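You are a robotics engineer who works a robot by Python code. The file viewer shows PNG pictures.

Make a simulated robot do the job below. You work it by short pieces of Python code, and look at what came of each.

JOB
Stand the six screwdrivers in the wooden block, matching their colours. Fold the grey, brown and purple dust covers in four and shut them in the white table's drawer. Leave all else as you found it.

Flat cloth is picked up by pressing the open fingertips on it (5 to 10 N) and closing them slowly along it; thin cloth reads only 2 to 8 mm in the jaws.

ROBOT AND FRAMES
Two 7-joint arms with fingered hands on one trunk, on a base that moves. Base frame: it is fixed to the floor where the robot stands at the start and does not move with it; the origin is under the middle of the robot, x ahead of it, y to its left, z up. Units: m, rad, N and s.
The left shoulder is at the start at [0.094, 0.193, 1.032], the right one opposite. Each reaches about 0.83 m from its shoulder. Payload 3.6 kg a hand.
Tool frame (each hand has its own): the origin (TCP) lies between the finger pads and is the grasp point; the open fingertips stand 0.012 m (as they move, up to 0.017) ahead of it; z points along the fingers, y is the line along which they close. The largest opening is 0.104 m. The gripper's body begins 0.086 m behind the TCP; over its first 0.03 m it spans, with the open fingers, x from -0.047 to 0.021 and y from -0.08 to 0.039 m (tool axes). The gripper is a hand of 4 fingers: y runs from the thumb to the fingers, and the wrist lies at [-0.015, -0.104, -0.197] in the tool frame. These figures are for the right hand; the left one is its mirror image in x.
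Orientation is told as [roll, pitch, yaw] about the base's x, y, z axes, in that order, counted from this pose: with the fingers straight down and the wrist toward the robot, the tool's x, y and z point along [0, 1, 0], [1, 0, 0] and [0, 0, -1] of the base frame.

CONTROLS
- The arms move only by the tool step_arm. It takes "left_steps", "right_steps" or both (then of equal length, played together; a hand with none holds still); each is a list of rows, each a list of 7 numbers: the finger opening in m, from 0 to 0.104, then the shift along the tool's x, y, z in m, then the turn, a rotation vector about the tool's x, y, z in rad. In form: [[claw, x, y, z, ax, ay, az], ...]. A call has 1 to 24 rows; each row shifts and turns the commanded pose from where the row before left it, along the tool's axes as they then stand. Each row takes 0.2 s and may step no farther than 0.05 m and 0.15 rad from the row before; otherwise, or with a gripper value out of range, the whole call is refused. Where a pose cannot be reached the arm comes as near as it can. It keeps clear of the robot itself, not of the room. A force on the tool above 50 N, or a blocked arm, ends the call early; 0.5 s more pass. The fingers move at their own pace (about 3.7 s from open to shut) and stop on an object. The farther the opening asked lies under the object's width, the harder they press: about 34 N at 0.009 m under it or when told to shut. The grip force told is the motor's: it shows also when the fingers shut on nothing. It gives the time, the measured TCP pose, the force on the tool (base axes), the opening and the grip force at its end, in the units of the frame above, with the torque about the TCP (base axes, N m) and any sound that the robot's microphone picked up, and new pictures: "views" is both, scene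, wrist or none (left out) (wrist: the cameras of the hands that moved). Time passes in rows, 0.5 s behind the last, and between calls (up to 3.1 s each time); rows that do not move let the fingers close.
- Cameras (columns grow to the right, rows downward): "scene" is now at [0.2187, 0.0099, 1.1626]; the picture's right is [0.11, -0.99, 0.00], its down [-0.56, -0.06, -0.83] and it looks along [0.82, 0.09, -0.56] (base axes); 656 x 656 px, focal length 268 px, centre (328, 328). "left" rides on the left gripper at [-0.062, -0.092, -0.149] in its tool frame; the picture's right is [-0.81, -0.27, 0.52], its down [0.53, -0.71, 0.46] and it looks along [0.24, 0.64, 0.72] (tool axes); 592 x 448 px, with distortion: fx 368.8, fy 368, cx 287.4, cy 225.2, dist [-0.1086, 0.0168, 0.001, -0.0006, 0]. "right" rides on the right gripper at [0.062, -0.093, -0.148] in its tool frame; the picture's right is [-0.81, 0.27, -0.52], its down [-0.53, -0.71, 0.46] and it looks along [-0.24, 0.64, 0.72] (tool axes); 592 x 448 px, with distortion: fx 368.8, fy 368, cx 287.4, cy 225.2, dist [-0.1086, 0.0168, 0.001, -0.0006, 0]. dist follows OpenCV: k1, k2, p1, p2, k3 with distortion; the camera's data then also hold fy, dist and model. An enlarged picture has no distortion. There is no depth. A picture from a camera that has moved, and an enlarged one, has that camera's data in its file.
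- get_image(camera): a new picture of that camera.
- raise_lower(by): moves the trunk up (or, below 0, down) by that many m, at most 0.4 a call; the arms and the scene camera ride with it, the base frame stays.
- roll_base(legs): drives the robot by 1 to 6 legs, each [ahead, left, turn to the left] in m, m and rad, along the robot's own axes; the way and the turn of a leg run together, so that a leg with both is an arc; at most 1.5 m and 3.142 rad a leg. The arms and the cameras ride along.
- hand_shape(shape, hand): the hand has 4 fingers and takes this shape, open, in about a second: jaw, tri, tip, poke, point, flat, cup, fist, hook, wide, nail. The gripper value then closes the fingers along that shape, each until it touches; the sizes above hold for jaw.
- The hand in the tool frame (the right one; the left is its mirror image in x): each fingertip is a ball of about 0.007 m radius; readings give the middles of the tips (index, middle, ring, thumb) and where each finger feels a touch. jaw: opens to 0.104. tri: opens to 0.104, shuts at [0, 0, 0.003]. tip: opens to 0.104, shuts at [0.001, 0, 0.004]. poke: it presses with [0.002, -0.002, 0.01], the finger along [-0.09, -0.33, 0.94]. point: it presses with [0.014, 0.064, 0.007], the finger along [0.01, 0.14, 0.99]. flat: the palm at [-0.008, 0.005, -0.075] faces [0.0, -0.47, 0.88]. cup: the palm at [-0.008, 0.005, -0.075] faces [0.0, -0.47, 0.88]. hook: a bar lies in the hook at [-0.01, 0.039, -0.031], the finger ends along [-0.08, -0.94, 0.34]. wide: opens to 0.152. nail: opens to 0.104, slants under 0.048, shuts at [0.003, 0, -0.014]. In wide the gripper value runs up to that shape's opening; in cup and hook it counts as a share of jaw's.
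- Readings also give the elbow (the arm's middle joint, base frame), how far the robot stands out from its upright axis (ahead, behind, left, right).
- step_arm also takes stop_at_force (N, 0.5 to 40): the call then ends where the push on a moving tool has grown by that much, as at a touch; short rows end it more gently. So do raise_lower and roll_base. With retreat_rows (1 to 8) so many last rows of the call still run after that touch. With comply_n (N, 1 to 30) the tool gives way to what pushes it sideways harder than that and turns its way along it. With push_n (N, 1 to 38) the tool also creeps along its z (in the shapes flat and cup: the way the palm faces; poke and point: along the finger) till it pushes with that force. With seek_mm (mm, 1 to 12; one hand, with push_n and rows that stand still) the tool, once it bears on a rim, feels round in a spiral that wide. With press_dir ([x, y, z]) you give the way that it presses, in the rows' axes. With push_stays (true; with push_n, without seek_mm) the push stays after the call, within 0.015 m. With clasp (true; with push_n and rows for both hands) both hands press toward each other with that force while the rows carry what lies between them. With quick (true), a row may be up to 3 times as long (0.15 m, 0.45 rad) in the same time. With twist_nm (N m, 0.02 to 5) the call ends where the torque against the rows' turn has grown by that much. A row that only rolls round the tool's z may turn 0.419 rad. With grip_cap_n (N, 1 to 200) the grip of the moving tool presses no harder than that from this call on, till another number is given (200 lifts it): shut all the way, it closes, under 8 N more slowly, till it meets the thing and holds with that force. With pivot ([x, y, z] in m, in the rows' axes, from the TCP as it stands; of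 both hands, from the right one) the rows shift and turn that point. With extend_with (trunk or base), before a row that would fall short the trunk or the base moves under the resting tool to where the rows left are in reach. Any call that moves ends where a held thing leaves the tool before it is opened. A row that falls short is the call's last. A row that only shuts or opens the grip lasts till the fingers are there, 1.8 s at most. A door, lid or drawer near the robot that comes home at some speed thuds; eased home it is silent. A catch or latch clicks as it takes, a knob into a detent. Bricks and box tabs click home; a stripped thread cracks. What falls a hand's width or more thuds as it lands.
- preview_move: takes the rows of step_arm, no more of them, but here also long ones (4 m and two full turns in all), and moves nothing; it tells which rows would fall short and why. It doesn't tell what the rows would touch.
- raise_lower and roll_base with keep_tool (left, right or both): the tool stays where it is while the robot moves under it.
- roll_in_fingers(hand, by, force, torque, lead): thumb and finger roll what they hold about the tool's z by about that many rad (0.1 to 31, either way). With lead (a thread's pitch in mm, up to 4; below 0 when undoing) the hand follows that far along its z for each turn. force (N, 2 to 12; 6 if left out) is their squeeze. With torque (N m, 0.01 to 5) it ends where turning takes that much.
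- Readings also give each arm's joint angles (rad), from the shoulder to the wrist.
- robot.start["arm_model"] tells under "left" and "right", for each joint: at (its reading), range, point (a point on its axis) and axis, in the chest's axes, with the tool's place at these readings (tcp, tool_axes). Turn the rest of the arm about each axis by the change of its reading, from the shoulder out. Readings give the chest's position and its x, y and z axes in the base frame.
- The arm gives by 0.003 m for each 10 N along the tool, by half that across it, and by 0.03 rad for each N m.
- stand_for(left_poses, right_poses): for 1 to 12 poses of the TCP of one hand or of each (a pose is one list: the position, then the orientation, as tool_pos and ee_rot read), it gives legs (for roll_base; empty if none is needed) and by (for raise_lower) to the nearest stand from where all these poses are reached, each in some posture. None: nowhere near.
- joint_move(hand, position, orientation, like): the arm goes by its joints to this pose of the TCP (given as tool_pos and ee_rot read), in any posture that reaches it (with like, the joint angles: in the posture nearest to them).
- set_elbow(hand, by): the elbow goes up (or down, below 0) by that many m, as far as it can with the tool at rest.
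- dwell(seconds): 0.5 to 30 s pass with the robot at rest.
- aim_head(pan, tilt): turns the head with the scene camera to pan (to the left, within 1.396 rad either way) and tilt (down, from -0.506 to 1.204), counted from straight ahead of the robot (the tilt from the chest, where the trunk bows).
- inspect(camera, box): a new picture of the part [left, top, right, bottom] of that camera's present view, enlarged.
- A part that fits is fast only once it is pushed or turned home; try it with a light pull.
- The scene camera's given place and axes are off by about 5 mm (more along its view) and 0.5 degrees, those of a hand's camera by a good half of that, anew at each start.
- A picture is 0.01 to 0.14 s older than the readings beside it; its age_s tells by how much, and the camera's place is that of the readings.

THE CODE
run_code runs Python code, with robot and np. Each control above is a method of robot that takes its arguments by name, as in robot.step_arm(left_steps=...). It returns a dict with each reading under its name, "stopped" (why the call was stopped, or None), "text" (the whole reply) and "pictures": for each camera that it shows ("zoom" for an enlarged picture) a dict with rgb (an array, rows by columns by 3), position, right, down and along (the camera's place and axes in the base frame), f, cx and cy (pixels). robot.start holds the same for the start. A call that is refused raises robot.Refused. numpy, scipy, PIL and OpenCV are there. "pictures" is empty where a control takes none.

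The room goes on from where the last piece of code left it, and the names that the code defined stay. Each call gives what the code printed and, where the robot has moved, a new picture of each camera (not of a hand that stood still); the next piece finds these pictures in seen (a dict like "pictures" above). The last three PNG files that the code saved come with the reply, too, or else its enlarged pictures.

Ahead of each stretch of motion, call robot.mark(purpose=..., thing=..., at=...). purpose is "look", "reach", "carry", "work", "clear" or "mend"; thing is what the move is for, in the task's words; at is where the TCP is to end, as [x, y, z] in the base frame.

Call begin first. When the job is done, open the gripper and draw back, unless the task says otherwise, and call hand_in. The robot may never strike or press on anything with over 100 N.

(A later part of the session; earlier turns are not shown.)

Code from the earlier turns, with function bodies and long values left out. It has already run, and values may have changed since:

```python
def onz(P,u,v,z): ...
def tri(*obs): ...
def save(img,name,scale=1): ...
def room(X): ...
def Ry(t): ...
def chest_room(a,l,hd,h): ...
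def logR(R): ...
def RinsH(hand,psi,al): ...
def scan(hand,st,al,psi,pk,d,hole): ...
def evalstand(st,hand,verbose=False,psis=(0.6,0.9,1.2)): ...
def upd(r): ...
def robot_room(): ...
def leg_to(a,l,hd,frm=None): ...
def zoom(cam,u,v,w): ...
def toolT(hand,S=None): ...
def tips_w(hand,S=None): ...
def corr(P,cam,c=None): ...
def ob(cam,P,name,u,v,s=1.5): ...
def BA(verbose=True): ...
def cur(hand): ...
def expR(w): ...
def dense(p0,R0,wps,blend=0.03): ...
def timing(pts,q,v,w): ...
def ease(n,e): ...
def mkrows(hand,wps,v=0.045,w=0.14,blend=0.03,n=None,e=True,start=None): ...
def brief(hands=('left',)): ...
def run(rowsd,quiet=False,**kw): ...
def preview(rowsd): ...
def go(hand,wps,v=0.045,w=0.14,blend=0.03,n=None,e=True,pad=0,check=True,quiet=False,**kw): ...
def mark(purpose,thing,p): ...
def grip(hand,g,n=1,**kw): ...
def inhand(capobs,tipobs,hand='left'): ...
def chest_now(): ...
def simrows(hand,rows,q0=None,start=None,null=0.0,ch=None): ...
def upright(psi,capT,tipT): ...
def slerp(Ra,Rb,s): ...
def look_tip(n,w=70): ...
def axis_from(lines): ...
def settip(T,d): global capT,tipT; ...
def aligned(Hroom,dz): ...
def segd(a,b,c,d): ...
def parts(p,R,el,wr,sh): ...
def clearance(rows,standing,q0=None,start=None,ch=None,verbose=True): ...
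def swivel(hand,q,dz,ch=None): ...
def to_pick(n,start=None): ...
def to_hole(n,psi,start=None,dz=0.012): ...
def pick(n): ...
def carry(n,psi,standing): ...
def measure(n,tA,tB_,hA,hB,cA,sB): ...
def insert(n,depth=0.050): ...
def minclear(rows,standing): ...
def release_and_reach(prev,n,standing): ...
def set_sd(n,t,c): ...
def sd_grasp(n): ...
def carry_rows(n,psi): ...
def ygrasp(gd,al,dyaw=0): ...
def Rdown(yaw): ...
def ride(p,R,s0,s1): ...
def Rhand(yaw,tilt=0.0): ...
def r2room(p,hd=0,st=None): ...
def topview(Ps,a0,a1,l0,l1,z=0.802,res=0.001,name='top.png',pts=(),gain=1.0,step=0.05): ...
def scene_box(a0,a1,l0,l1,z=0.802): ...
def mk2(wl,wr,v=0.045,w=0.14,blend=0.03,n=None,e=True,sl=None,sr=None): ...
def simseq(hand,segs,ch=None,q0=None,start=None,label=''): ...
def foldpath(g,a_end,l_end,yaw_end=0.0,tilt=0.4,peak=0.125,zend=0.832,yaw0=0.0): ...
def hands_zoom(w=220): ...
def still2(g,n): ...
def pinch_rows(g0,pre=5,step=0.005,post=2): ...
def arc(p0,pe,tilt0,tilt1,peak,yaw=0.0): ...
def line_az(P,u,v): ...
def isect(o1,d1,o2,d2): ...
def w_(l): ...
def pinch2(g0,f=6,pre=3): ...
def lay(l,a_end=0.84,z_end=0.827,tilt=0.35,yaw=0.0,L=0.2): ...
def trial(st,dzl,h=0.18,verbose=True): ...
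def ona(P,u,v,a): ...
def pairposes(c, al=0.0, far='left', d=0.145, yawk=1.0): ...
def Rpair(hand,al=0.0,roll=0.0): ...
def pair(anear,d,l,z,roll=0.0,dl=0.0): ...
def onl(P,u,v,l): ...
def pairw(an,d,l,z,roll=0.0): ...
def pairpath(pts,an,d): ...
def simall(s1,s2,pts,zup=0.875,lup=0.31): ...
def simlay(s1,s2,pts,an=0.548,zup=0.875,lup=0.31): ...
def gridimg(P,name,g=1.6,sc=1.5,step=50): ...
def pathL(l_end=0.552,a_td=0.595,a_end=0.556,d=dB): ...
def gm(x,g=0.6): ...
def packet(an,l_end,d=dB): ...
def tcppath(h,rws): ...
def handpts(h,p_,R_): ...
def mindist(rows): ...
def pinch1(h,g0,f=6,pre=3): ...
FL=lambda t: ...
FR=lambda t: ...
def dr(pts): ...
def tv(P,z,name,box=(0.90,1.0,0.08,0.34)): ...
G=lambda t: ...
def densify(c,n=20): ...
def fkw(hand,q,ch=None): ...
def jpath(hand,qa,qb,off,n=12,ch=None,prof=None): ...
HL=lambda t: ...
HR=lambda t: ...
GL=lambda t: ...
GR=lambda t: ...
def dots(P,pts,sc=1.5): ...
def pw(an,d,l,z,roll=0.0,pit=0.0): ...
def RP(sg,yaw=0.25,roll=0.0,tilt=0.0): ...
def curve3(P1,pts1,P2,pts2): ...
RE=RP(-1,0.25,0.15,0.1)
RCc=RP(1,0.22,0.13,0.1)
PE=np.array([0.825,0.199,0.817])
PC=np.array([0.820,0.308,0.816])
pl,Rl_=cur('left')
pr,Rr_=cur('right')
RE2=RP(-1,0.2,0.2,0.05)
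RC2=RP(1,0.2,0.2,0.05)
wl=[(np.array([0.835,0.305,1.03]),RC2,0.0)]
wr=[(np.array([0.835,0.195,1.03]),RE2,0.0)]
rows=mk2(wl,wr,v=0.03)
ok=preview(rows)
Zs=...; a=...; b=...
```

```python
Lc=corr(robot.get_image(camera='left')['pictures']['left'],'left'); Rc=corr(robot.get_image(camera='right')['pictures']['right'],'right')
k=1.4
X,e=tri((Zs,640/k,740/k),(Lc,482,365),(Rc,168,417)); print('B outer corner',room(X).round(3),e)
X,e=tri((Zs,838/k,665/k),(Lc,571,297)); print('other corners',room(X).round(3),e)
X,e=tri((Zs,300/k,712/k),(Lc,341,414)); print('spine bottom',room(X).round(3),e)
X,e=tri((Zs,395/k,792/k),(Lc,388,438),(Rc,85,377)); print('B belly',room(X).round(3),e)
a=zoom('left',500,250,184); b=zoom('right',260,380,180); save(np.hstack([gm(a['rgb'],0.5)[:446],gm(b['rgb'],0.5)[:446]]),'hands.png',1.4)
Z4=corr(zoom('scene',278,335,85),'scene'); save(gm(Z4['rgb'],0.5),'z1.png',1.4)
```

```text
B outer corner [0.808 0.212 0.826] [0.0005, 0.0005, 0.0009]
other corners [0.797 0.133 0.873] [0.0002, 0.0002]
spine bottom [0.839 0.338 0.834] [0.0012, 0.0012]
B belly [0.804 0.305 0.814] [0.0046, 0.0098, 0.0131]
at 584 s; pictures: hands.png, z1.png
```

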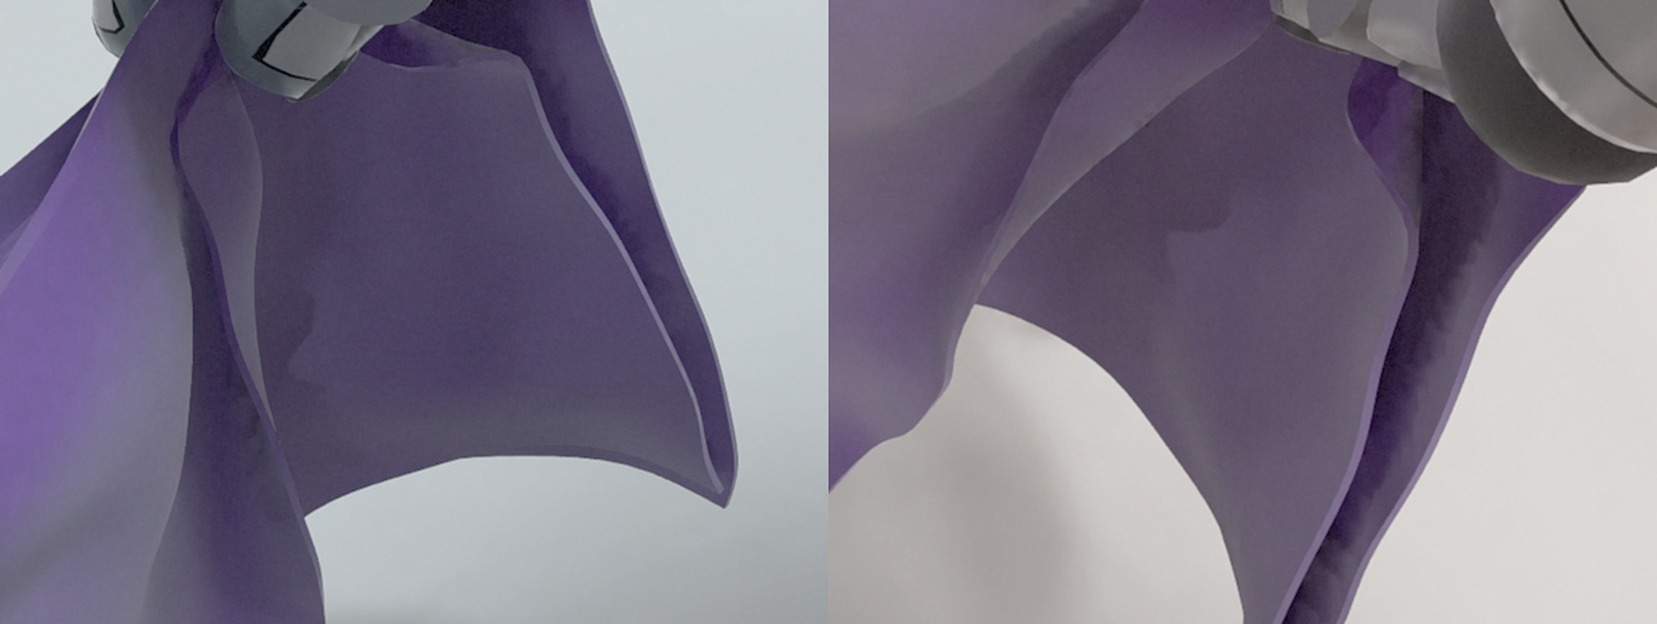

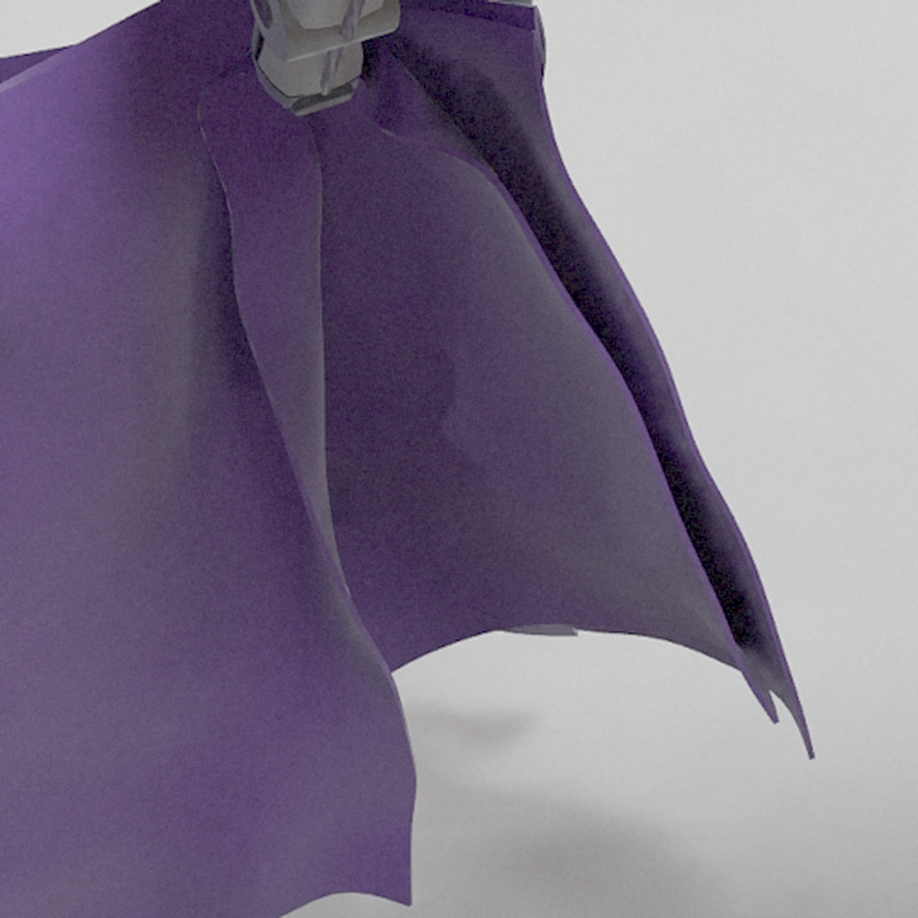

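```python
sN=robot_room()
def pr2(a,l,z,tilt,roll=0.2,yaw=0.2,d=0.110): return (np.array([a,l+d,z]),RP(1,yaw,roll,tilt)),(np.array([a,l,z]),RP(-1,yaw,roll,tilt))
LAY=[(0.54,0.178,0.99,0.0),(0.53,0.178,0.935,-0.05),(0.51,0.178,0.912,-0.1),(0.53,0.178,0.88,-0.1),(0.58,0.178,0.842,-0.1),(0.635,0.178,0.795,-0.07),(0.672,0.178,0.76,-0.03),(0.689,0.178,0.746,0.0)]
for s in [(0.10,0.215,-0.05),(0.10,0.23,-0.10),(0.08,0.23,-0.05),(0.11,0.225,-0.175),(0.12,0.23,0.0)]:
    ch=chest_room(*s,0.18); print(s)
    for h,kk in (('left',0),('right',1)):
        st=ride(*cur(h),sN,s); print('  start',st[0].round(3))
        W=[pr2(*p)[kk] for p in LAY]
        q,st=simseq(h,[W[:3],W[3:]],ch=ch,start=st)
        if h=='left':
            l=0.47
            simseq(h,[[(np.array([0.67,0.32,0.84]),RP(1,0.4,0.1)),(np.array([0.52,0.43,0.86]),Ry(-0.2)@Rhand(-1.1)),(np.array([0.41,l,0.835]),GL(0.45)),(np.array([0.402,l,0.775]),GL(0.5)),(np.array([0.412,l,0.728]),GL(0.55))],[(np.array([0.44,l,0.726]),GL(0.56)),(np.array([0.62,l,0.722]),GL(0.8)),(np.array([0.755,l,0.721]),GL(0.82))]],ch=ch,q0=q,start=st,label='   push')
```

```text
(0.1, 0.215, -0.05)
  start [0.575 0.402 1.03 ]
 left [0.51 0.29 0.91] [ 0.79  0.68 -0.6   2.36  0.57 -1.55  0.89] m 0.12 e 0.000 elb [0.29 0.58 0.98] l[0.58 0.62] zmin 0.98 wr [0.43 0.36 1.11]
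 left [0.69 0.29 0.75] [ 0.94  0.41 -0.72  1.35  0.51 -0.84  0.49] m 0.23 e 0.000 elb [0.34 0.5  0.96] l[0.50 0.58] zmin 0.96 wr [0.59 0.36 0.93]
   push left [0.41 0.47 0.73] [ 0.1   1.35 -0.7   1.97  2.48 -0.09 -2.6 ] m 0.25 e 0.003 elb [0.18 0.7  1.12] l[0.52 0.72] zmin 0.97 wr [0.32 0.57 0.9 ]
   push left [0.76 0.47 0.72] [ 1.15  0.56 -0.89  0.58  2.28 -0.72 -2.74] m 0.26 e 0.000 elb [0.37 0.54 1.01] l[0.54 0.70] zmin 1.01 wr [0.62 0.57 0.87]
  start [0.589 0.292 1.03 ]
 right [0.51 0.18 0.91] [ 1.34  0.7  -1.24  2.26  0.63 -1.38  1.26] m 0.24 e 0.000 elb [ 0.35 -0.17  1.06] l[-0.17 -0.08] zmin 1.06 wr [0.43 0.1  1.11]
 right [0.69 0.18 0.75] [ 1.29  0.36 -1.32  1.22  0.59 -0.68  0.88] m 0.33 e 0.000 elb [ 0.38 -0.08  1.02] l[-0.17 -0.08] zmin 1.02 wr [0.59 0.1  0.93]
(0.1, 0.23, -0.1)
  start [0.583 0.393 1.03 ]
 left [0.51 0.29 0.91] [ 0.77  0.69 -0.59  2.39  0.54 -1.57  0.94] m 0.10 e 0.000 elb [0.3  0.59 0.98] l[0.58 0.63] zmin 0.98 wr [0.43 0.36 1.11]
 left [0.69 0.29 0.75] [ 0.92  0.44 -0.7   1.39  0.47 -0.85  0.55] m 0.20 e 0.000 elb [0.35 0.52 0.96] l[0.52 0.59] zmin 0.96 wr [0.59 0.36 0.93]
   push left [0.41 0.47 0.73] [ 0.89  1.43 -1.65  2.01  1.44  0.2  -1.46] m 0.21 e 0.000 elb [0.24 0.72 1.14] l[0.53 0.73] zmin 0.97 wr [0.32 0.57 0.9 ]
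   push left [0.76 0.47 0.72] [ 1.53  0.65 -2.19  0.73  0.71  0.61 -0.2 ] m 0.38 e 0.000 elb [0.42 0.56 1.08] l[0.56 0.71] zmin 1.08 wr [0.62 0.57 0.87]
  start [0.592 0.283 1.03 ]
 right [0.51 0.18 0.91] [ 1.35  0.69 -1.24  2.24  0.66 -1.35  1.2 ] m 0.27 e 0.000 elb [ 0.33 -0.16  1.06] l[-0.16 -0.09] zmin 1.06 wr [0.43 0.1  1.11]
 right [0.69 0.18 0.75] [ 1.3   0.33 -1.33  1.17  0.64 -0.66  0.8 ] m 0.35 e 0.000 elb [ 0.37 -0.06  1.02] l[-0.16 -0.06] zmin 1.02 wr [0.59 0.1  0.93]
(0.08, 0.23, -0.05)
  start [0.555 0.417 1.03 ]
 left [0.51 0.29 0.91] [ 0.86  0.63 -0.64  2.28  0.56 -1.56  0.88] m 0.17 e 0.000 elb [0.29 0.58 0.98] l[0.57 0.64] zmin 0.98 wr [0.43 0.36 1.11]
 left [0.69 0.29 0.75] [ 1.01  0.35 -0.74  1.24  0.52 -0.81  0.47] m 0.31 e 0.000 elb [0.34 0.5  0.97] l[0.50 0.58] zmin 0.97 wr [0.59 0.36 0.93]
   push left [0.41 0.47 0.73] [ 0.28  1.31 -0.83  1.96  1.86 -0.1  -1.96] m 0.28 e 0.000 elb [0.17 0.71 1.11] l[0.52 0.73] zmin 0.98 wr [0.32 0.57 0.9 ]
   push left [0.76 0.47 0.72] [ 1.26  0.37 -0.58  0.25  2.   -0.86 -2.85] m 0.16 e 0.000 elb [0.39 0.5  1.03] l[0.50 0.71] zmin 0.99 wr [0.62 0.57 0.87]
  start [0.569 0.307 1.03 ]
 right [0.51 0.18 0.91] [ 1.34  0.73 -1.21  2.21  0.68 -1.32  1.19] m 0.30 e 0.000 elb [ 0.33 -0.16  1.07] l[-0.16 -0.07] zmin 1.07 wr [0.43 0.1  1.11]
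 right [0.69 0.18 0.75] [ 1.31  0.34 -1.3   1.11  0.68 -0.64  0.76] m 0.39 e 0.000 elb [ 0.37 -0.06  1.02] l[-0.16 -0.06] zmin 1.02 wr [0.59 0.1  0.93]
(0.11, 0.225, -0.175)
  start [0.604 0.352 1.03 ]
 left [0.51 0.29 0.91] [ 0.64  0.78 -0.48  2.48  0.54 -1.56  0.99] m 0.01 e 0.000 elb [0.31 0.6  0.99] l[0.59 0.61] zmin 0.99 wr [0.43 0.36 1.11]
 left [0.69 0.29 0.75] [ 0.81  0.53 -0.62  1.51  0.45 -0.86  0.6 ] m 0.12 e 0.000 elb [0.35 0.52 0.96] l[0.52 0.60] zmin 0.96 wr [0.59 0.36 0.93]
   push left [0.41 0.47 0.73] [ 2.15  1.9  -2.57  2.2   0.31  0.04 -0.5 ] m 0.00 e 0.174 elb [0.17 0.71 1.17] l[0.54 0.72] zmin 0.97 wr [0.36 0.59 0.99]
   push left [0.76 0.47 0.72] [ 1.66  0.71 -2.57  0.89  1.21  0.7  -0.46] m 0.00 e 0.226 elb [0.46 0.55 1.1 ] l[0.55 0.71] zmin 1.10 wr [0.62 0.57 0.87]
  start [0.604 0.241 1.03 ]
 right [0.51 0.18 0.91] [ 1.37  0.59 -1.28  2.22  0.65 -1.37  1.19] m 0.29 e 0.000 elb [ 0.33 -0.16  1.05] l[-0.16 -0.11] zmin 1.05 wr [0.43 0.1  1.11]
 right [0.69 0.18 0.75] [ 1.32  0.24 -1.36  1.14  0.64 -0.66  0.78] m 0.38 e 0.000 elb [ 0.37 -0.06  1.02] l[-0.16 -0.06] zmin 1.02 wr [0.59 0.1  0.93]
(0.12, 0.23, 0.0)
  start [0.585 0.441 1.03 ]
 left [0.51 0.29 0.91] [ 0.83  0.61 -0.7   2.39  0.52 -1.6   0.93] m 0.10 e 0.000 elb [0.31 0.59 0.97] l[0.58 0.65] zmin 0.97 wr [0.43 0.36 1.11]
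 left [0.69 0.29 0.75] [ 0.95  0.38 -0.8   1.39  0.45 -0.86  0.56] m 0.21 e 0.000 elb [0.35 0.52 0.96] l[0.52 0.59] zmin 0.96 wr [0.59 0.36 0.93]
   push left [0.41 0.47 0.73] [ 0.49  1.36 -1.16  2.02  0.92  0.02 -1.03] m 0.19 e 0.000 elb [0.2  0.72 1.12] l[0.53 0.74] zmin 0.97 wr [0.32 0.57 0.9 ]
   push left [0.76 0.47 0.72] [ 1.55  0.58 -2.19  0.77  0.67  0.57 -0.2 ] m 0.37 e 0.000 elb [0.42 0.57 1.08] l[0.57 0.72] zmin 1.08 wr [0.62 0.57 0.87]
  start [0.604 0.332 1.03 ]
 right [0.51 0.18 0.91] [ 1.28  0.83 -1.22  2.38  0.61 -1.38  1.3 ] m 0.13 e 0.000 elb [ 0.36 -0.17  1.07] l[-0.17 -0.05] zmin 1.07 wr [0.43 0.1  1.11]
 right [0.69 0.18 0.75] [ 1.24  0.51 -1.3   1.39  0.52 -0.71  0.97] m 0.21 e 0.000 elb [ 0.39 -0.09  1.02] l[-0.17 -0.09] zmin 1.02 wr [0.59 0.1  0.93]
at 584 s; pictures: none, as the robot has not moved
```

```python
s=(0.08,0.205,-0.15); ch=chest_room(*s,0.18)
for h,kk in (('left',0),('right',1)):
    st=ride(*cur(h),sN,s); print('  start',st[0].round(3)); W=[pr2(*p)[kk] for p in LAY]; simseq(h,[W[:3],W[3:]],ch=ch,start=st)
mark('carry','purple dust cover',[0.689,0.178,0.746])
r=upd(robot.roll_base(legs=[leg_to(*s)])); print(r['stopped'],robot_room()); brief(('left','right'))
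W=[pr2(0.545,0.18,0.995,0.0,d=0.109),pr2(0.535,0.178,0.945,-0.05,d=0.109)]
rows=mk2([w[0] for w in W],[w[1] for w in W],v=0.018); ok=preview(rows); print(len(rows['left']),ok,mindist(rows))
if ok and not r['stopped']:
    r=run(rows)
    a=zoom('left',400,300,380); b=zoom('right',200,300,380); save(np.hstack([gm(a['rgb'])[:446],gm(b['rgb'])[:446]]),'hands.png',1.3)
    S,Z=scene_box(0.45,0.76,0.08,0.38,0.78); save(gm(Z['rgb'],0.7),'z1.png',1.4)
```

```text
start [0.571 0.344 1.03 ]
 left [0.51 0.29 0.91] [ 0.68  0.79 -0.43  2.37  0.62 -1.5   0.89] m 0.13 e 0.000 elb [0.28 0.58 0.99] l[0.58 0.59] zmin 0.99 wr [0.43 0.36 1.11]
 left [0.69 0.29 0.75] [ 0.89  0.49 -0.6   1.35  0.55 -0.83  0.45] m 0.23 e 0.000 elb [0.33 0.5  0.97] l[0.50 0.58] zmin 0.97 wr [0.59 0.36 0.93]
  start [0.574 0.233 1.03 ]
 right [0.51 0.18 0.91] [ 1.4   0.53 -1.27  2.1   0.67 -1.35  1.17] m 0.41 e 0.000 elb [ 0.33 -0.16  1.06] l[-0.16 -0.12] zmin 1.06 wr [0.43 0.1  1.11]
 right [0.69 0.18 0.75] [ 1.35  0.13 -1.35  0.94  0.72 -0.61  0.7 ] m 0.49 e 0.000 elb [ 0.36 -0.05  1.03] l[-0.16 -0.05] zmin 1.03 wr [0.59 0.1  0.93]
None [ 0.0772  0.2034 -0.153 ]
left p [0.5646 0.3453 1.0298] rpy [-0.185 -0.086 -0.164] F [ 0.2 -1.6  0. ] w 0.0 gf 34.1 q [0.888, 0.888, -0.209, 2.323, 0.867, -1.581, 0.792] elb [0.31 0.61 1.04]
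right p [0.5674 0.2342 1.0298] rpy [ 0.187 -0.089  0.224] F [-0.1  2.2 -0.4] w 0.0012 gf 34.2 q [1.637, 0.304, -1.19, 1.943, 0.745, -1.45, 1.134] elb [ 0.38 -0.1   1.12]
8 True [0.086, 0.086, 0.086, 0.085, 0.085, 0.085, 0.085, 0.085]
left p [0.5352 0.2869 0.9447] rpy [-0.203  0.005 -0.197] F [-0.1 -0.1 -0.2] w 0.0 gf 34.0 q [0.794, 0.759, -0.429, 2.323, 0.651, -1.538, 0.857] elb [0.3  0.57 1.  ]
right p [0.5349 0.178  0.9446] rpy [0.204 0.005 0.192] F [ 0.1  1.1 -0.4] w 0.0012 gf 34.1 q [1.459, 0.501, -1.236, 2.051, 0.698, -1.356, 1.134] elb [ 0.33 -0.16  1.07]
at 590 s; pictures: scene, right, left, hands.png, z1.png
```

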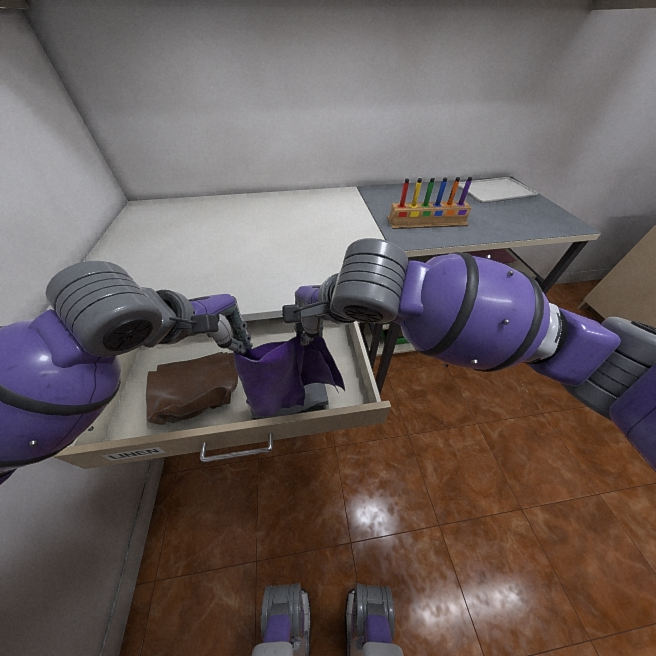

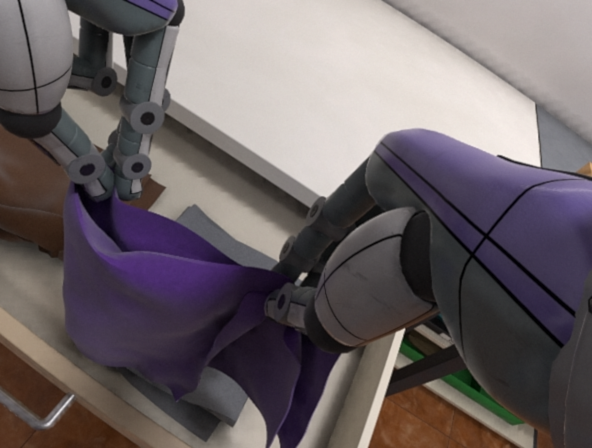

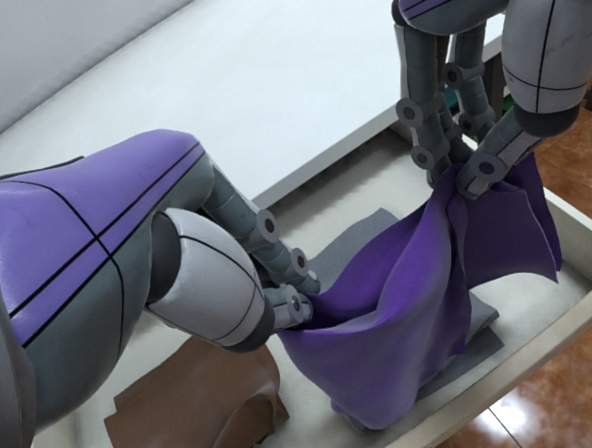

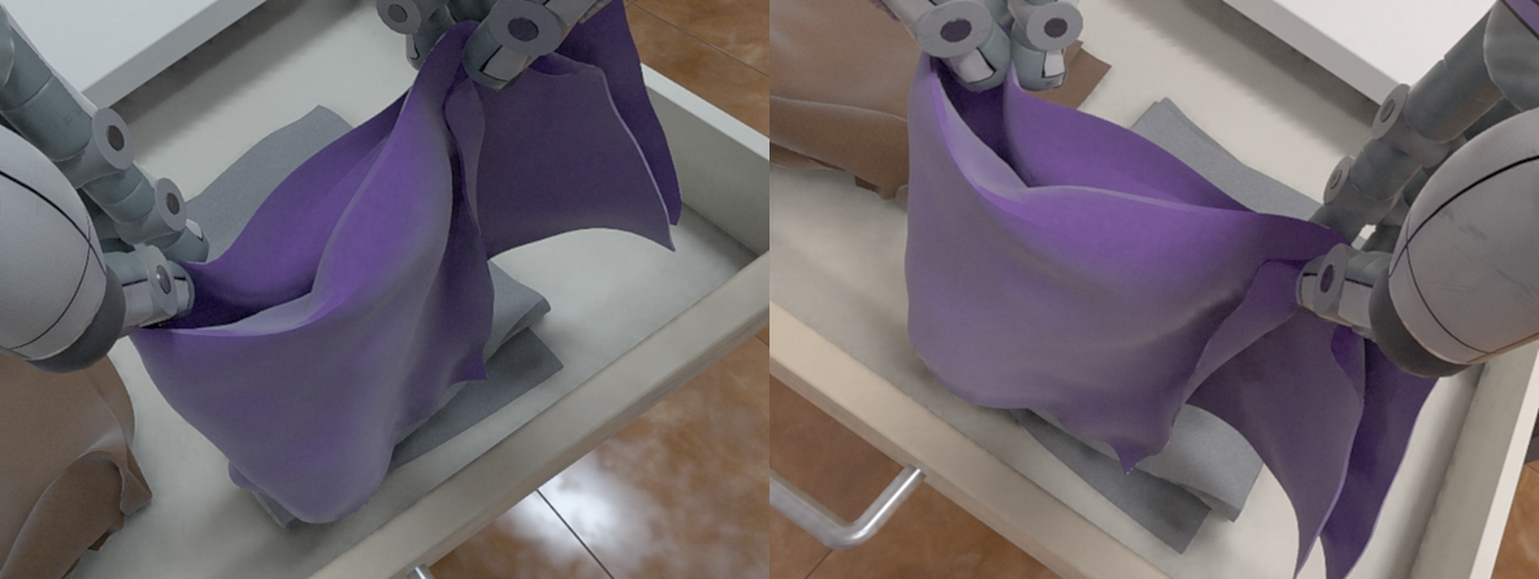

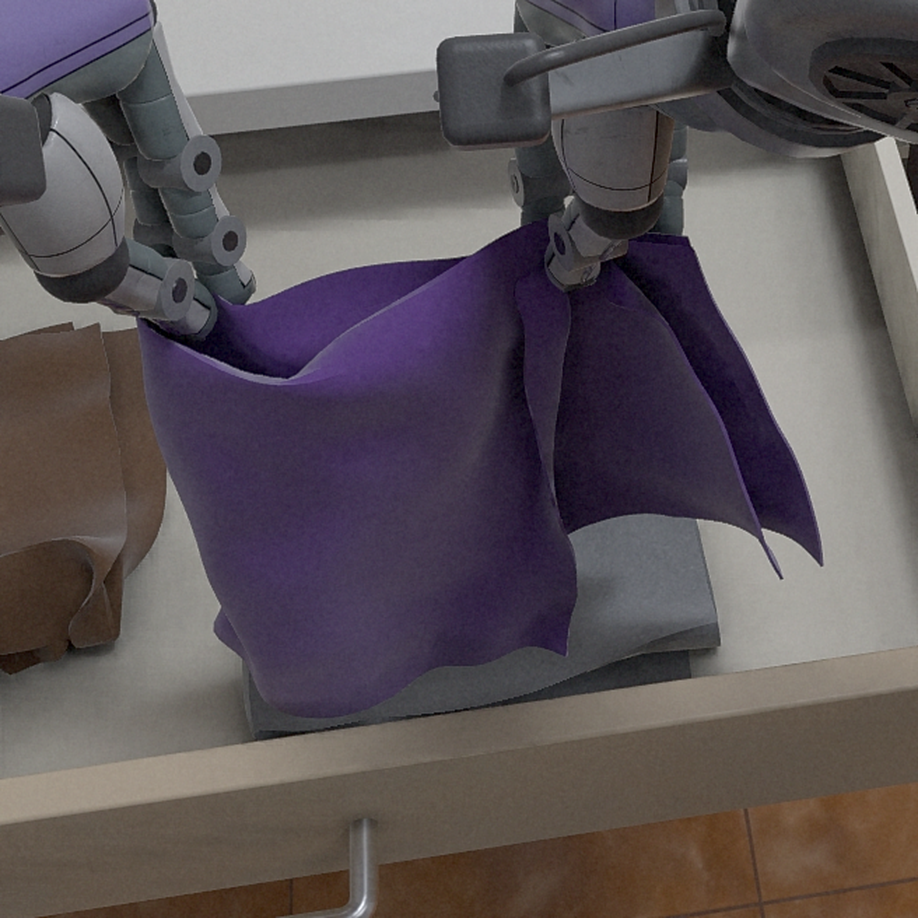

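```python
Lc=corr(robot.get_image(camera='left')['pictures']['left'],'left'); Rc=corr(robot.get_image(camera='right')['pictures']['right'],'right')
k=1.4
for nm,o in {'B outer':[(Z,567/k,655/k),(Lc,466,352),(Rc,180,398)],'inner1':[(Z,782/k,578/k),(Lc,557,282),(Rc,267,447)],'spine':[(Z,214/k,632/k),(Lc,331,402)],'inner2':[(Z,822/k,565/k),(Lc,559,268)],'grey corner':[(Z,720/k,645/k),(Lc,497,316),(Rc,232,424)]}.items():
    X,e=tri(*o); print(nm,room(X).round(3),e)
print([room(onz(Z,310/k,718/k,z)).round(3) for z in (0.725,0.74,0.755)],[room(onz(Lc,372,430,z)).round(3) for z in (0.725,0.74,0.755)])
print('panel inner top',room(onz(Z,450/k,714/k,0.772)).round(3),'table edge',room(onz(Z,300/k,86/k,0.802)).round(3))
```

```text
B outer [0.506 0.197 0.742] [0.0005, 0.001, 0.0014]
inner1 [0.497 0.119 0.8  ] [0.0021, 0.0033, 0.005]
spine [0.538 0.325 0.737] [0.0023, 0.0023]
inner2 [0.503 0.103 0.791] [0.0009, 0.0009]
grey corner [0.523 0.138 0.697] [0.0012, 0.0011, 0.002]
[array([0.504, 0.294, 0.725]), array([0.497, 0.291, 0.74 ]), array([0.49 , 0.288, 0.755])] [array([0.501, 0.305, 0.725]), array([0.498, 0.304, 0.74 ]), array([0.496, 0.303, 0.755])]
panel inner top [0.476 0.237 0.772] table edge [0.758 0.286 0.802]
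at 590 s; pictures: none, as the robot has not moved
```

```python
LAY2=[(0.519,0.178,0.923,-0.09),(0.518,0.178,0.907,-0.1),(0.534,0.178,0.881,-0.1),(0.583,0.178,0.839,-0.1),(0.637,0.178,0.792,-0.07),(0.673,0.178,0.758,-0.03),(0.689,0.178,0.744,0.0)]
W=[pr2(*p,d=0.110) for p in LAY2]; wl=[w[0] for w in W]; wr=[w[1] for w in W]
simseq('left',[wl]); simseq('right',[wr])
rows=mk2(wl,wr,v=0.018,blend=0.012); ok=preview(rows); print(len(rows['left']),ok)
if ok:
    r=run(rows)
    a=zoom('left',400,260,380); b=zoom('right',200,260,380); save(np.hstack([gm(a['rgb'])[:446],gm(b['rgb'])[:446]]),'hands.png',1.3)
    S,Z=scene_box(0.47,0.76,0.08,0.38,0.73); save(gm(Z['rgb'],0.7),'z1.png',1.4)
```

```text
left [0.69 0.29 0.74] [ 0.9   0.47 -0.6   1.31  0.56 -0.81  0.43] m 0.19 e 0.000 elb [0.33 0.49 0.97] l[0.49 0.58] zmin 0.97 wr [0.59 0.36 0.93]
 right [0.69 0.18 0.74] [ 1.36  0.1  -1.35  0.87  0.76 -0.58  0.64] m 0.46 e 0.000 elb [ 0.36 -0.04  1.03] l[-0.16 -0.04] zmin 1.03 wr [0.59 0.1  0.93]
17 True
left p [0.6886 0.2877 0.7431] rpy [-0.201 -0.035 -0.199] F [-0.3 -0.3  0. ] w 0.0 gf 34.1 q [0.902, 0.468, -0.586, 1.304, 0.567, -0.813, 0.408] elb [0.33 0.49 0.97]
right p [0.689  0.1783 0.7436] rpy [ 0.201 -0.031  0.203] F [-0.2  1.2 -0.6] w 0.0012 gf 33.7 q [1.36, 0.098, -1.344, 0.855, 0.789, -0.586, 0.611] elb [ 0.36 -0.03  1.03]
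at 595 s; pictures: scene, right, left, hands.png, z1.png
```

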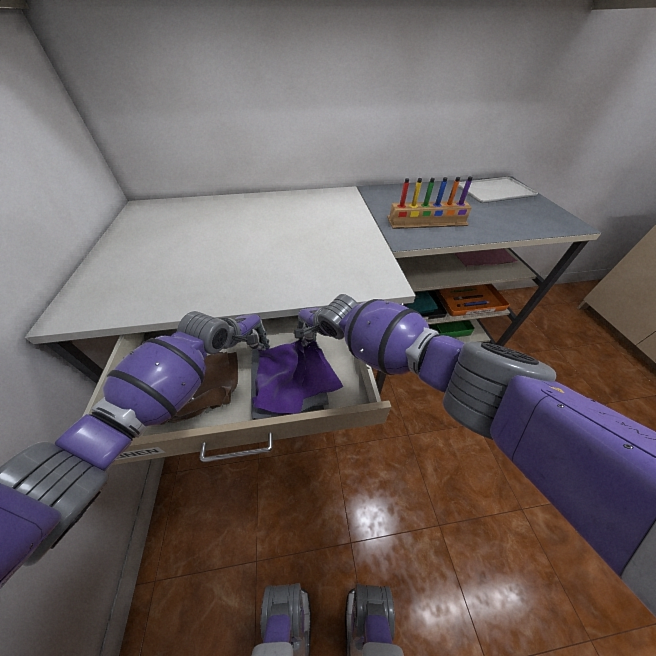

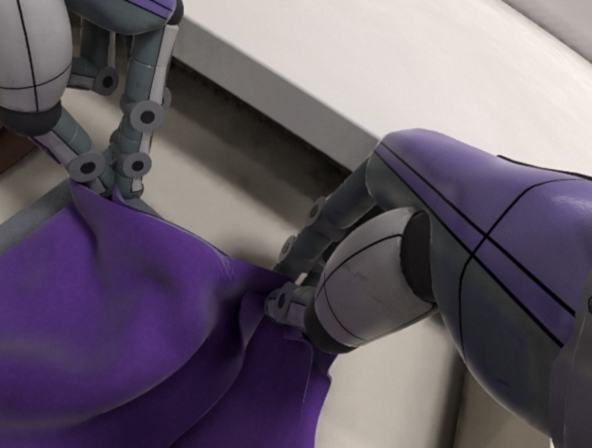

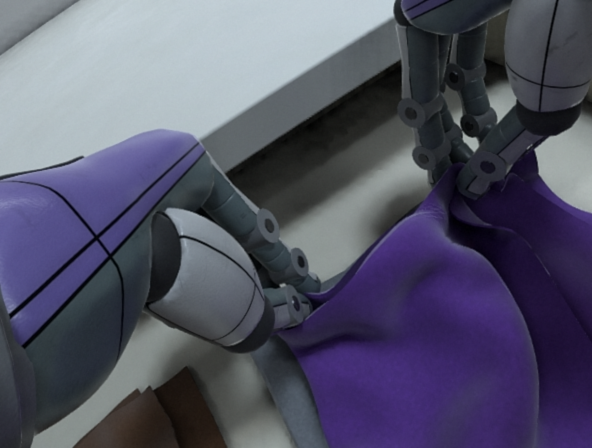

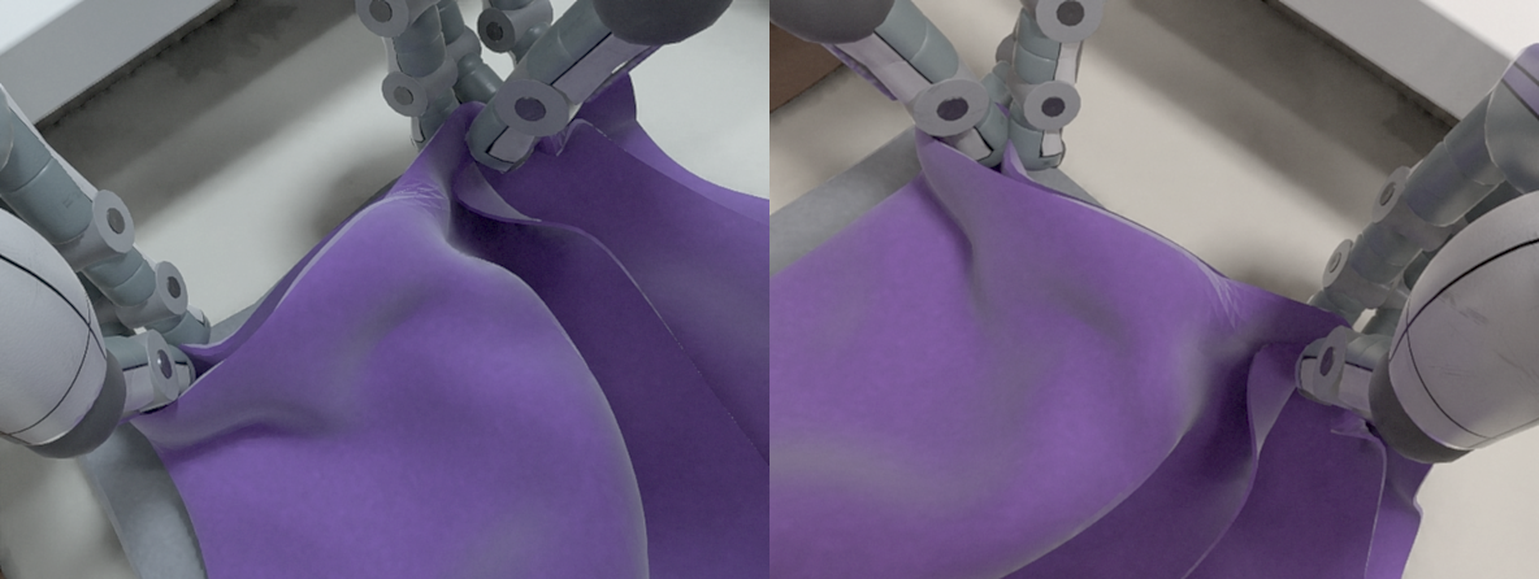

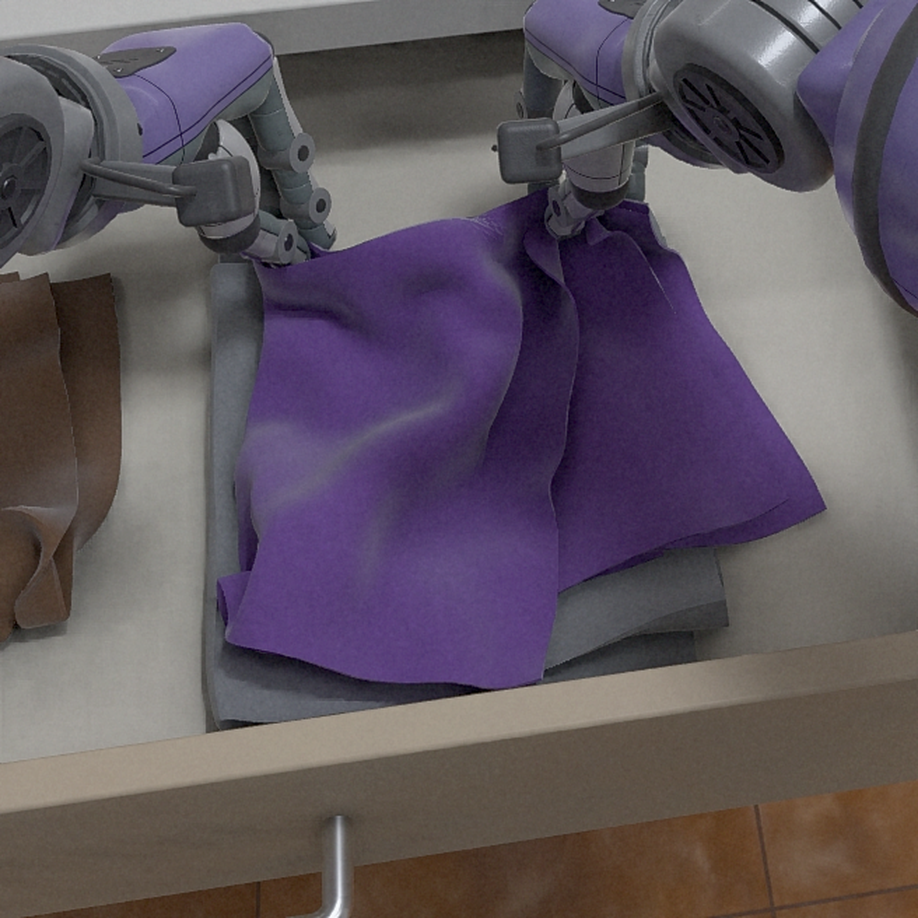

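```python
pl,Rl_=cur('left'); pr,Rr_=cur('right')
wl=[(pl+[0.0,0.006,0.05],Rl_,0.022),(np.array([0.665,0.33,0.85]),RP(1,0.3,0.15)),(np.array([0.60,0.40,0.87]),RP(1,0.6,0.1))]
wr=[(pr+[0.0,-0.006,0.055],Rr_,0.03),(np.array([0.66,0.14,0.85]),RP(-1,0.3,0.15)),(np.array([0.59,0.085,0.86]),RP(-1,0.5,0.1))]
simseq('left',[wl]); simseq('right',[wr])
rows=mk2(wl,wr,v=0.028,blend=0.02); ok=preview(rows); print(len(rows['left']),ok)
if ok:
    mark('clear','purple dust cover',[0.59,0.085,0.86])
    run({'left':[[0.022,0,0,0,0,0,0]],'right':[[0.03,0,0,0,0,0,0]]},quiet=True)
    rows=mk2(wl,wr,v=0.028,blend=0.02); r=run(rows)
    S,Z=scene_box(0.47,0.76,0.08,0.38,0.73); save(gm(Z['rgb'],0.7),'z1.png',1.4)
    topview([S,Z],0.46,0.78,0.04,0.40,z=0.718,res=0.0004,name='top.png',gain=1.7,step=0.02)
```

```text
left [0.6  0.4  0.87] [ 0.7   1.04 -0.42  1.87  1.12 -0.92  0.03] m 0.64 e 0.000 elb [0.27 0.64 1.06] l[0.50 0.64] zmin 0.97 wr [0.52 0.49 1.06]
 right [0.59 0.08 0.86] [ 1.45  0.68 -1.35  1.74  0.91 -0.84  0.5 ] m 0.55 e 0.000 elb [ 0.3  -0.2   1.08] l[-0.20 -0.05] zmin 1.04 wr [0.51 0.   1.05]
10 True
left p [0.5997 0.3993 0.8706] rpy [-0.077 -0.059 -0.591] F [ 0.2  0.3 -0.1] w 0.0222 gf 0.0 q [0.698, 1.047, -0.428, 1.878, 1.108, -0.916, 0.047] elb [0.27 0.64 1.06]
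right p [0.5881 0.0857 0.8598] rpy [ 0.082 -0.047  0.493] F [0.  0.5 0. ] w 0.0316 gf 0.0 q [1.433, 0.681, -1.342, 1.749, 0.885, -0.85, 0.51] elb [ 0.3  -0.2   1.08]
at 598 s; pictures: scene, right, left, z1.png, top.png
```

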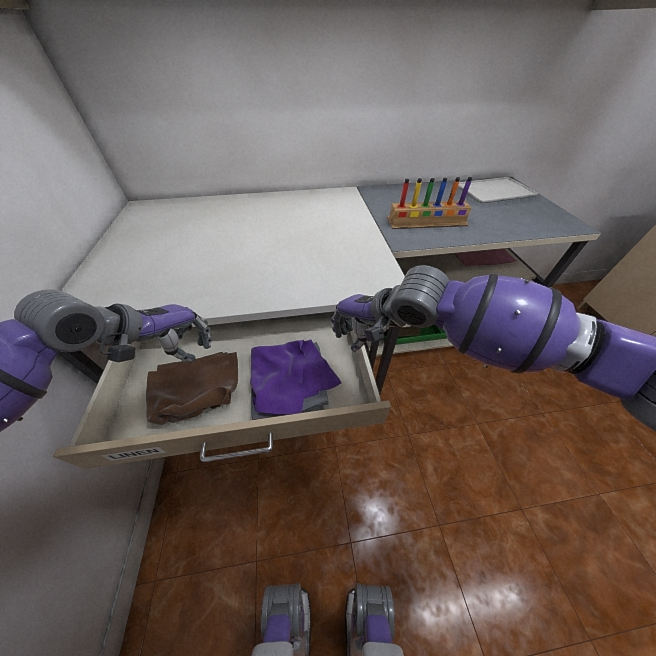

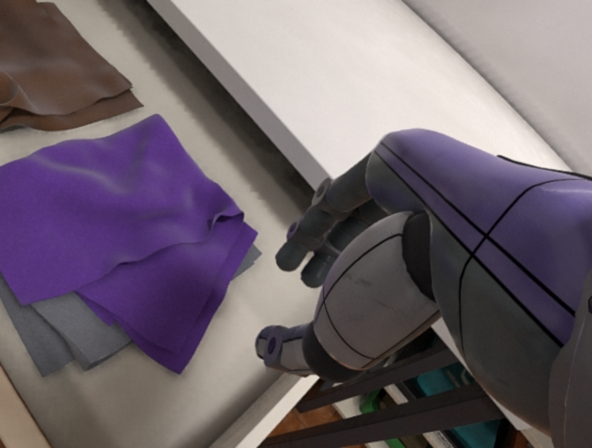

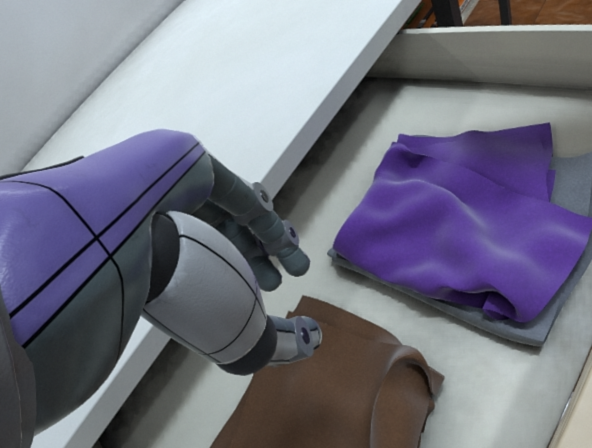

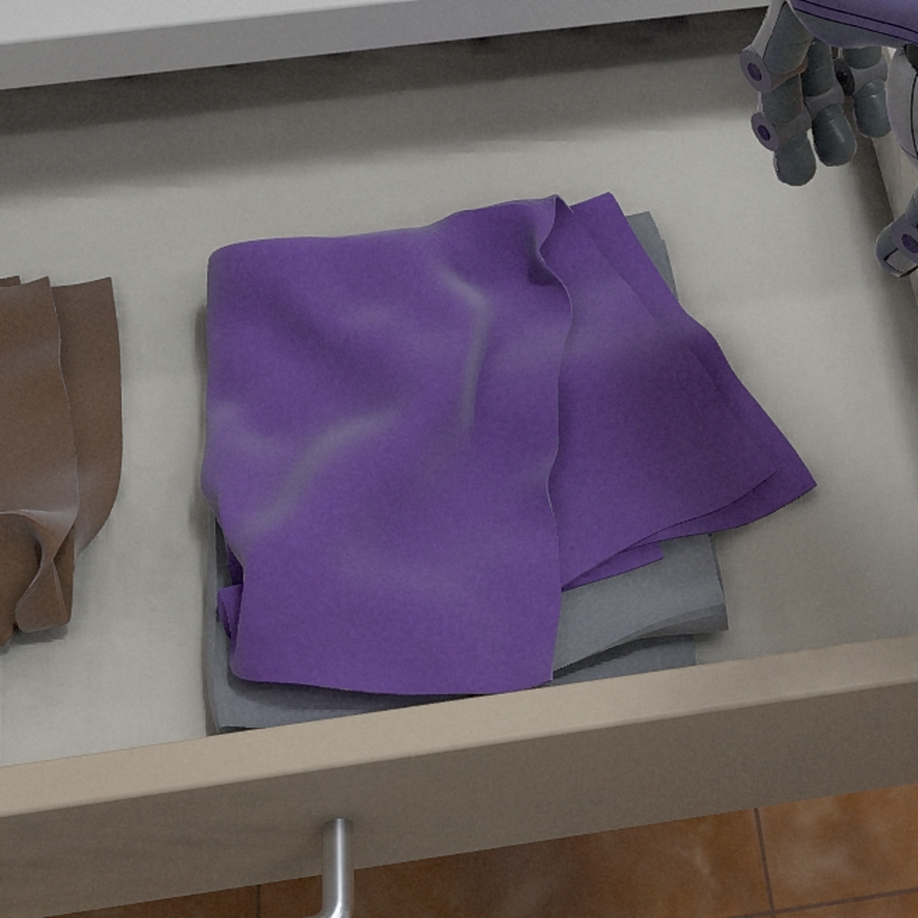

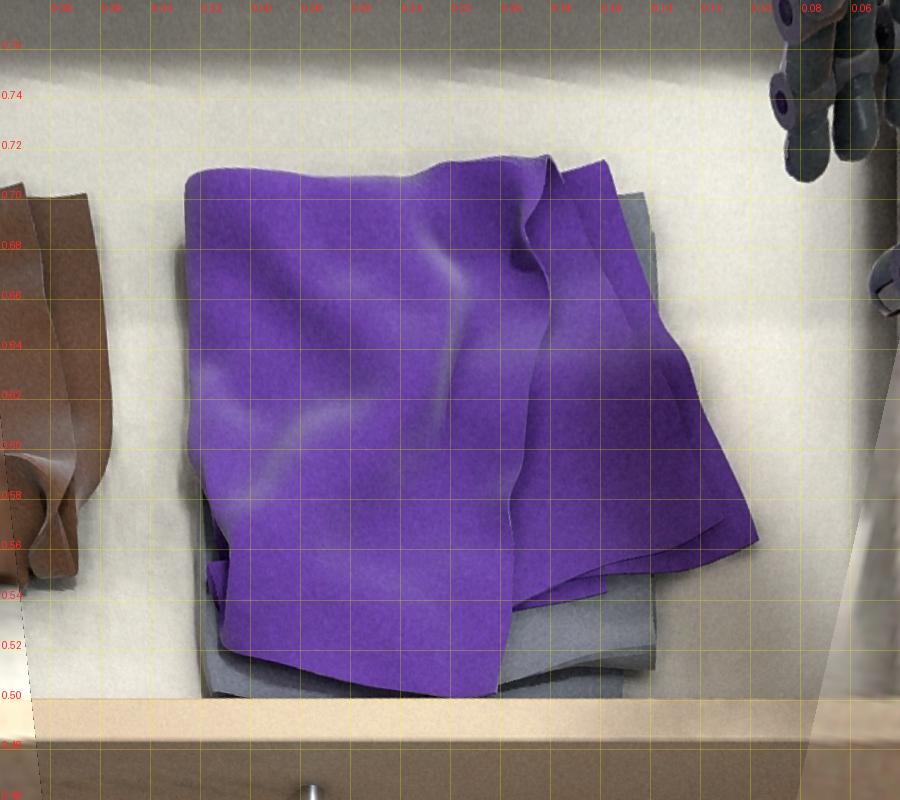

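```python
Lc=corr(robot.get_image(camera='left')['pictures']['left'],'left'); Rc=corr(robot.get_image(camera='right')['pictures']['right'],'right')
A_=corr(zoom('right',130,290,260),'right'); save(gm(A_['rgb'],0.6),'z1.png',1.8)
B_=corr(zoom('left',462,225,260),'left'); save(gm(B_['rgb'],0.6),'z2.png',1.8)
k=1.4
for nm,o in {'B outer':[(Z,552/k,680/k),(Rc,22,303)],'T inner':[(Z,817/k,485/k),(Rc,179,375),(Lc,550,123)],'far right':[(Z,610/k,193/k),(Rc,255,233),(Lc,398,135)],'grey top':[(Z,727/k,628/k),(Rc,86,368)],'grey low':[(Z,697/k,667/k),(Rc,43,377)]}.items():
    X,e=tri(*o); print(nm,room(X).round(3),e)
print('wall top',[room(onz(Lc,500,27,z)).round(3) for z in (0.755,0.765,0.772)],'wall foot',room(onz(Lc,500,84,0.698)).round(3))
```

```text
B outer [0.508 0.202 0.71 ] [0.0012, 0.0012]
T inner [0.577 0.094 0.694] [0.0009, 0.0008, 0.0004]
far right [0.718 0.16  0.714] [0.0021, 0.0022, 0.0012]
grey top [0.521 0.138 0.702] [0.0014, 0.0014]
grey low [0.497 0.149 0.721] [0.003, 0.003]
wall top [array([0.651, 0.017, 0.755]), array([0.645, 0.032, 0.765]), array([0.641, 0.043, 0.772])] wall foot [0.646 0.045 0.698]
at 598 s; pictures: z1.png, z2.png
```

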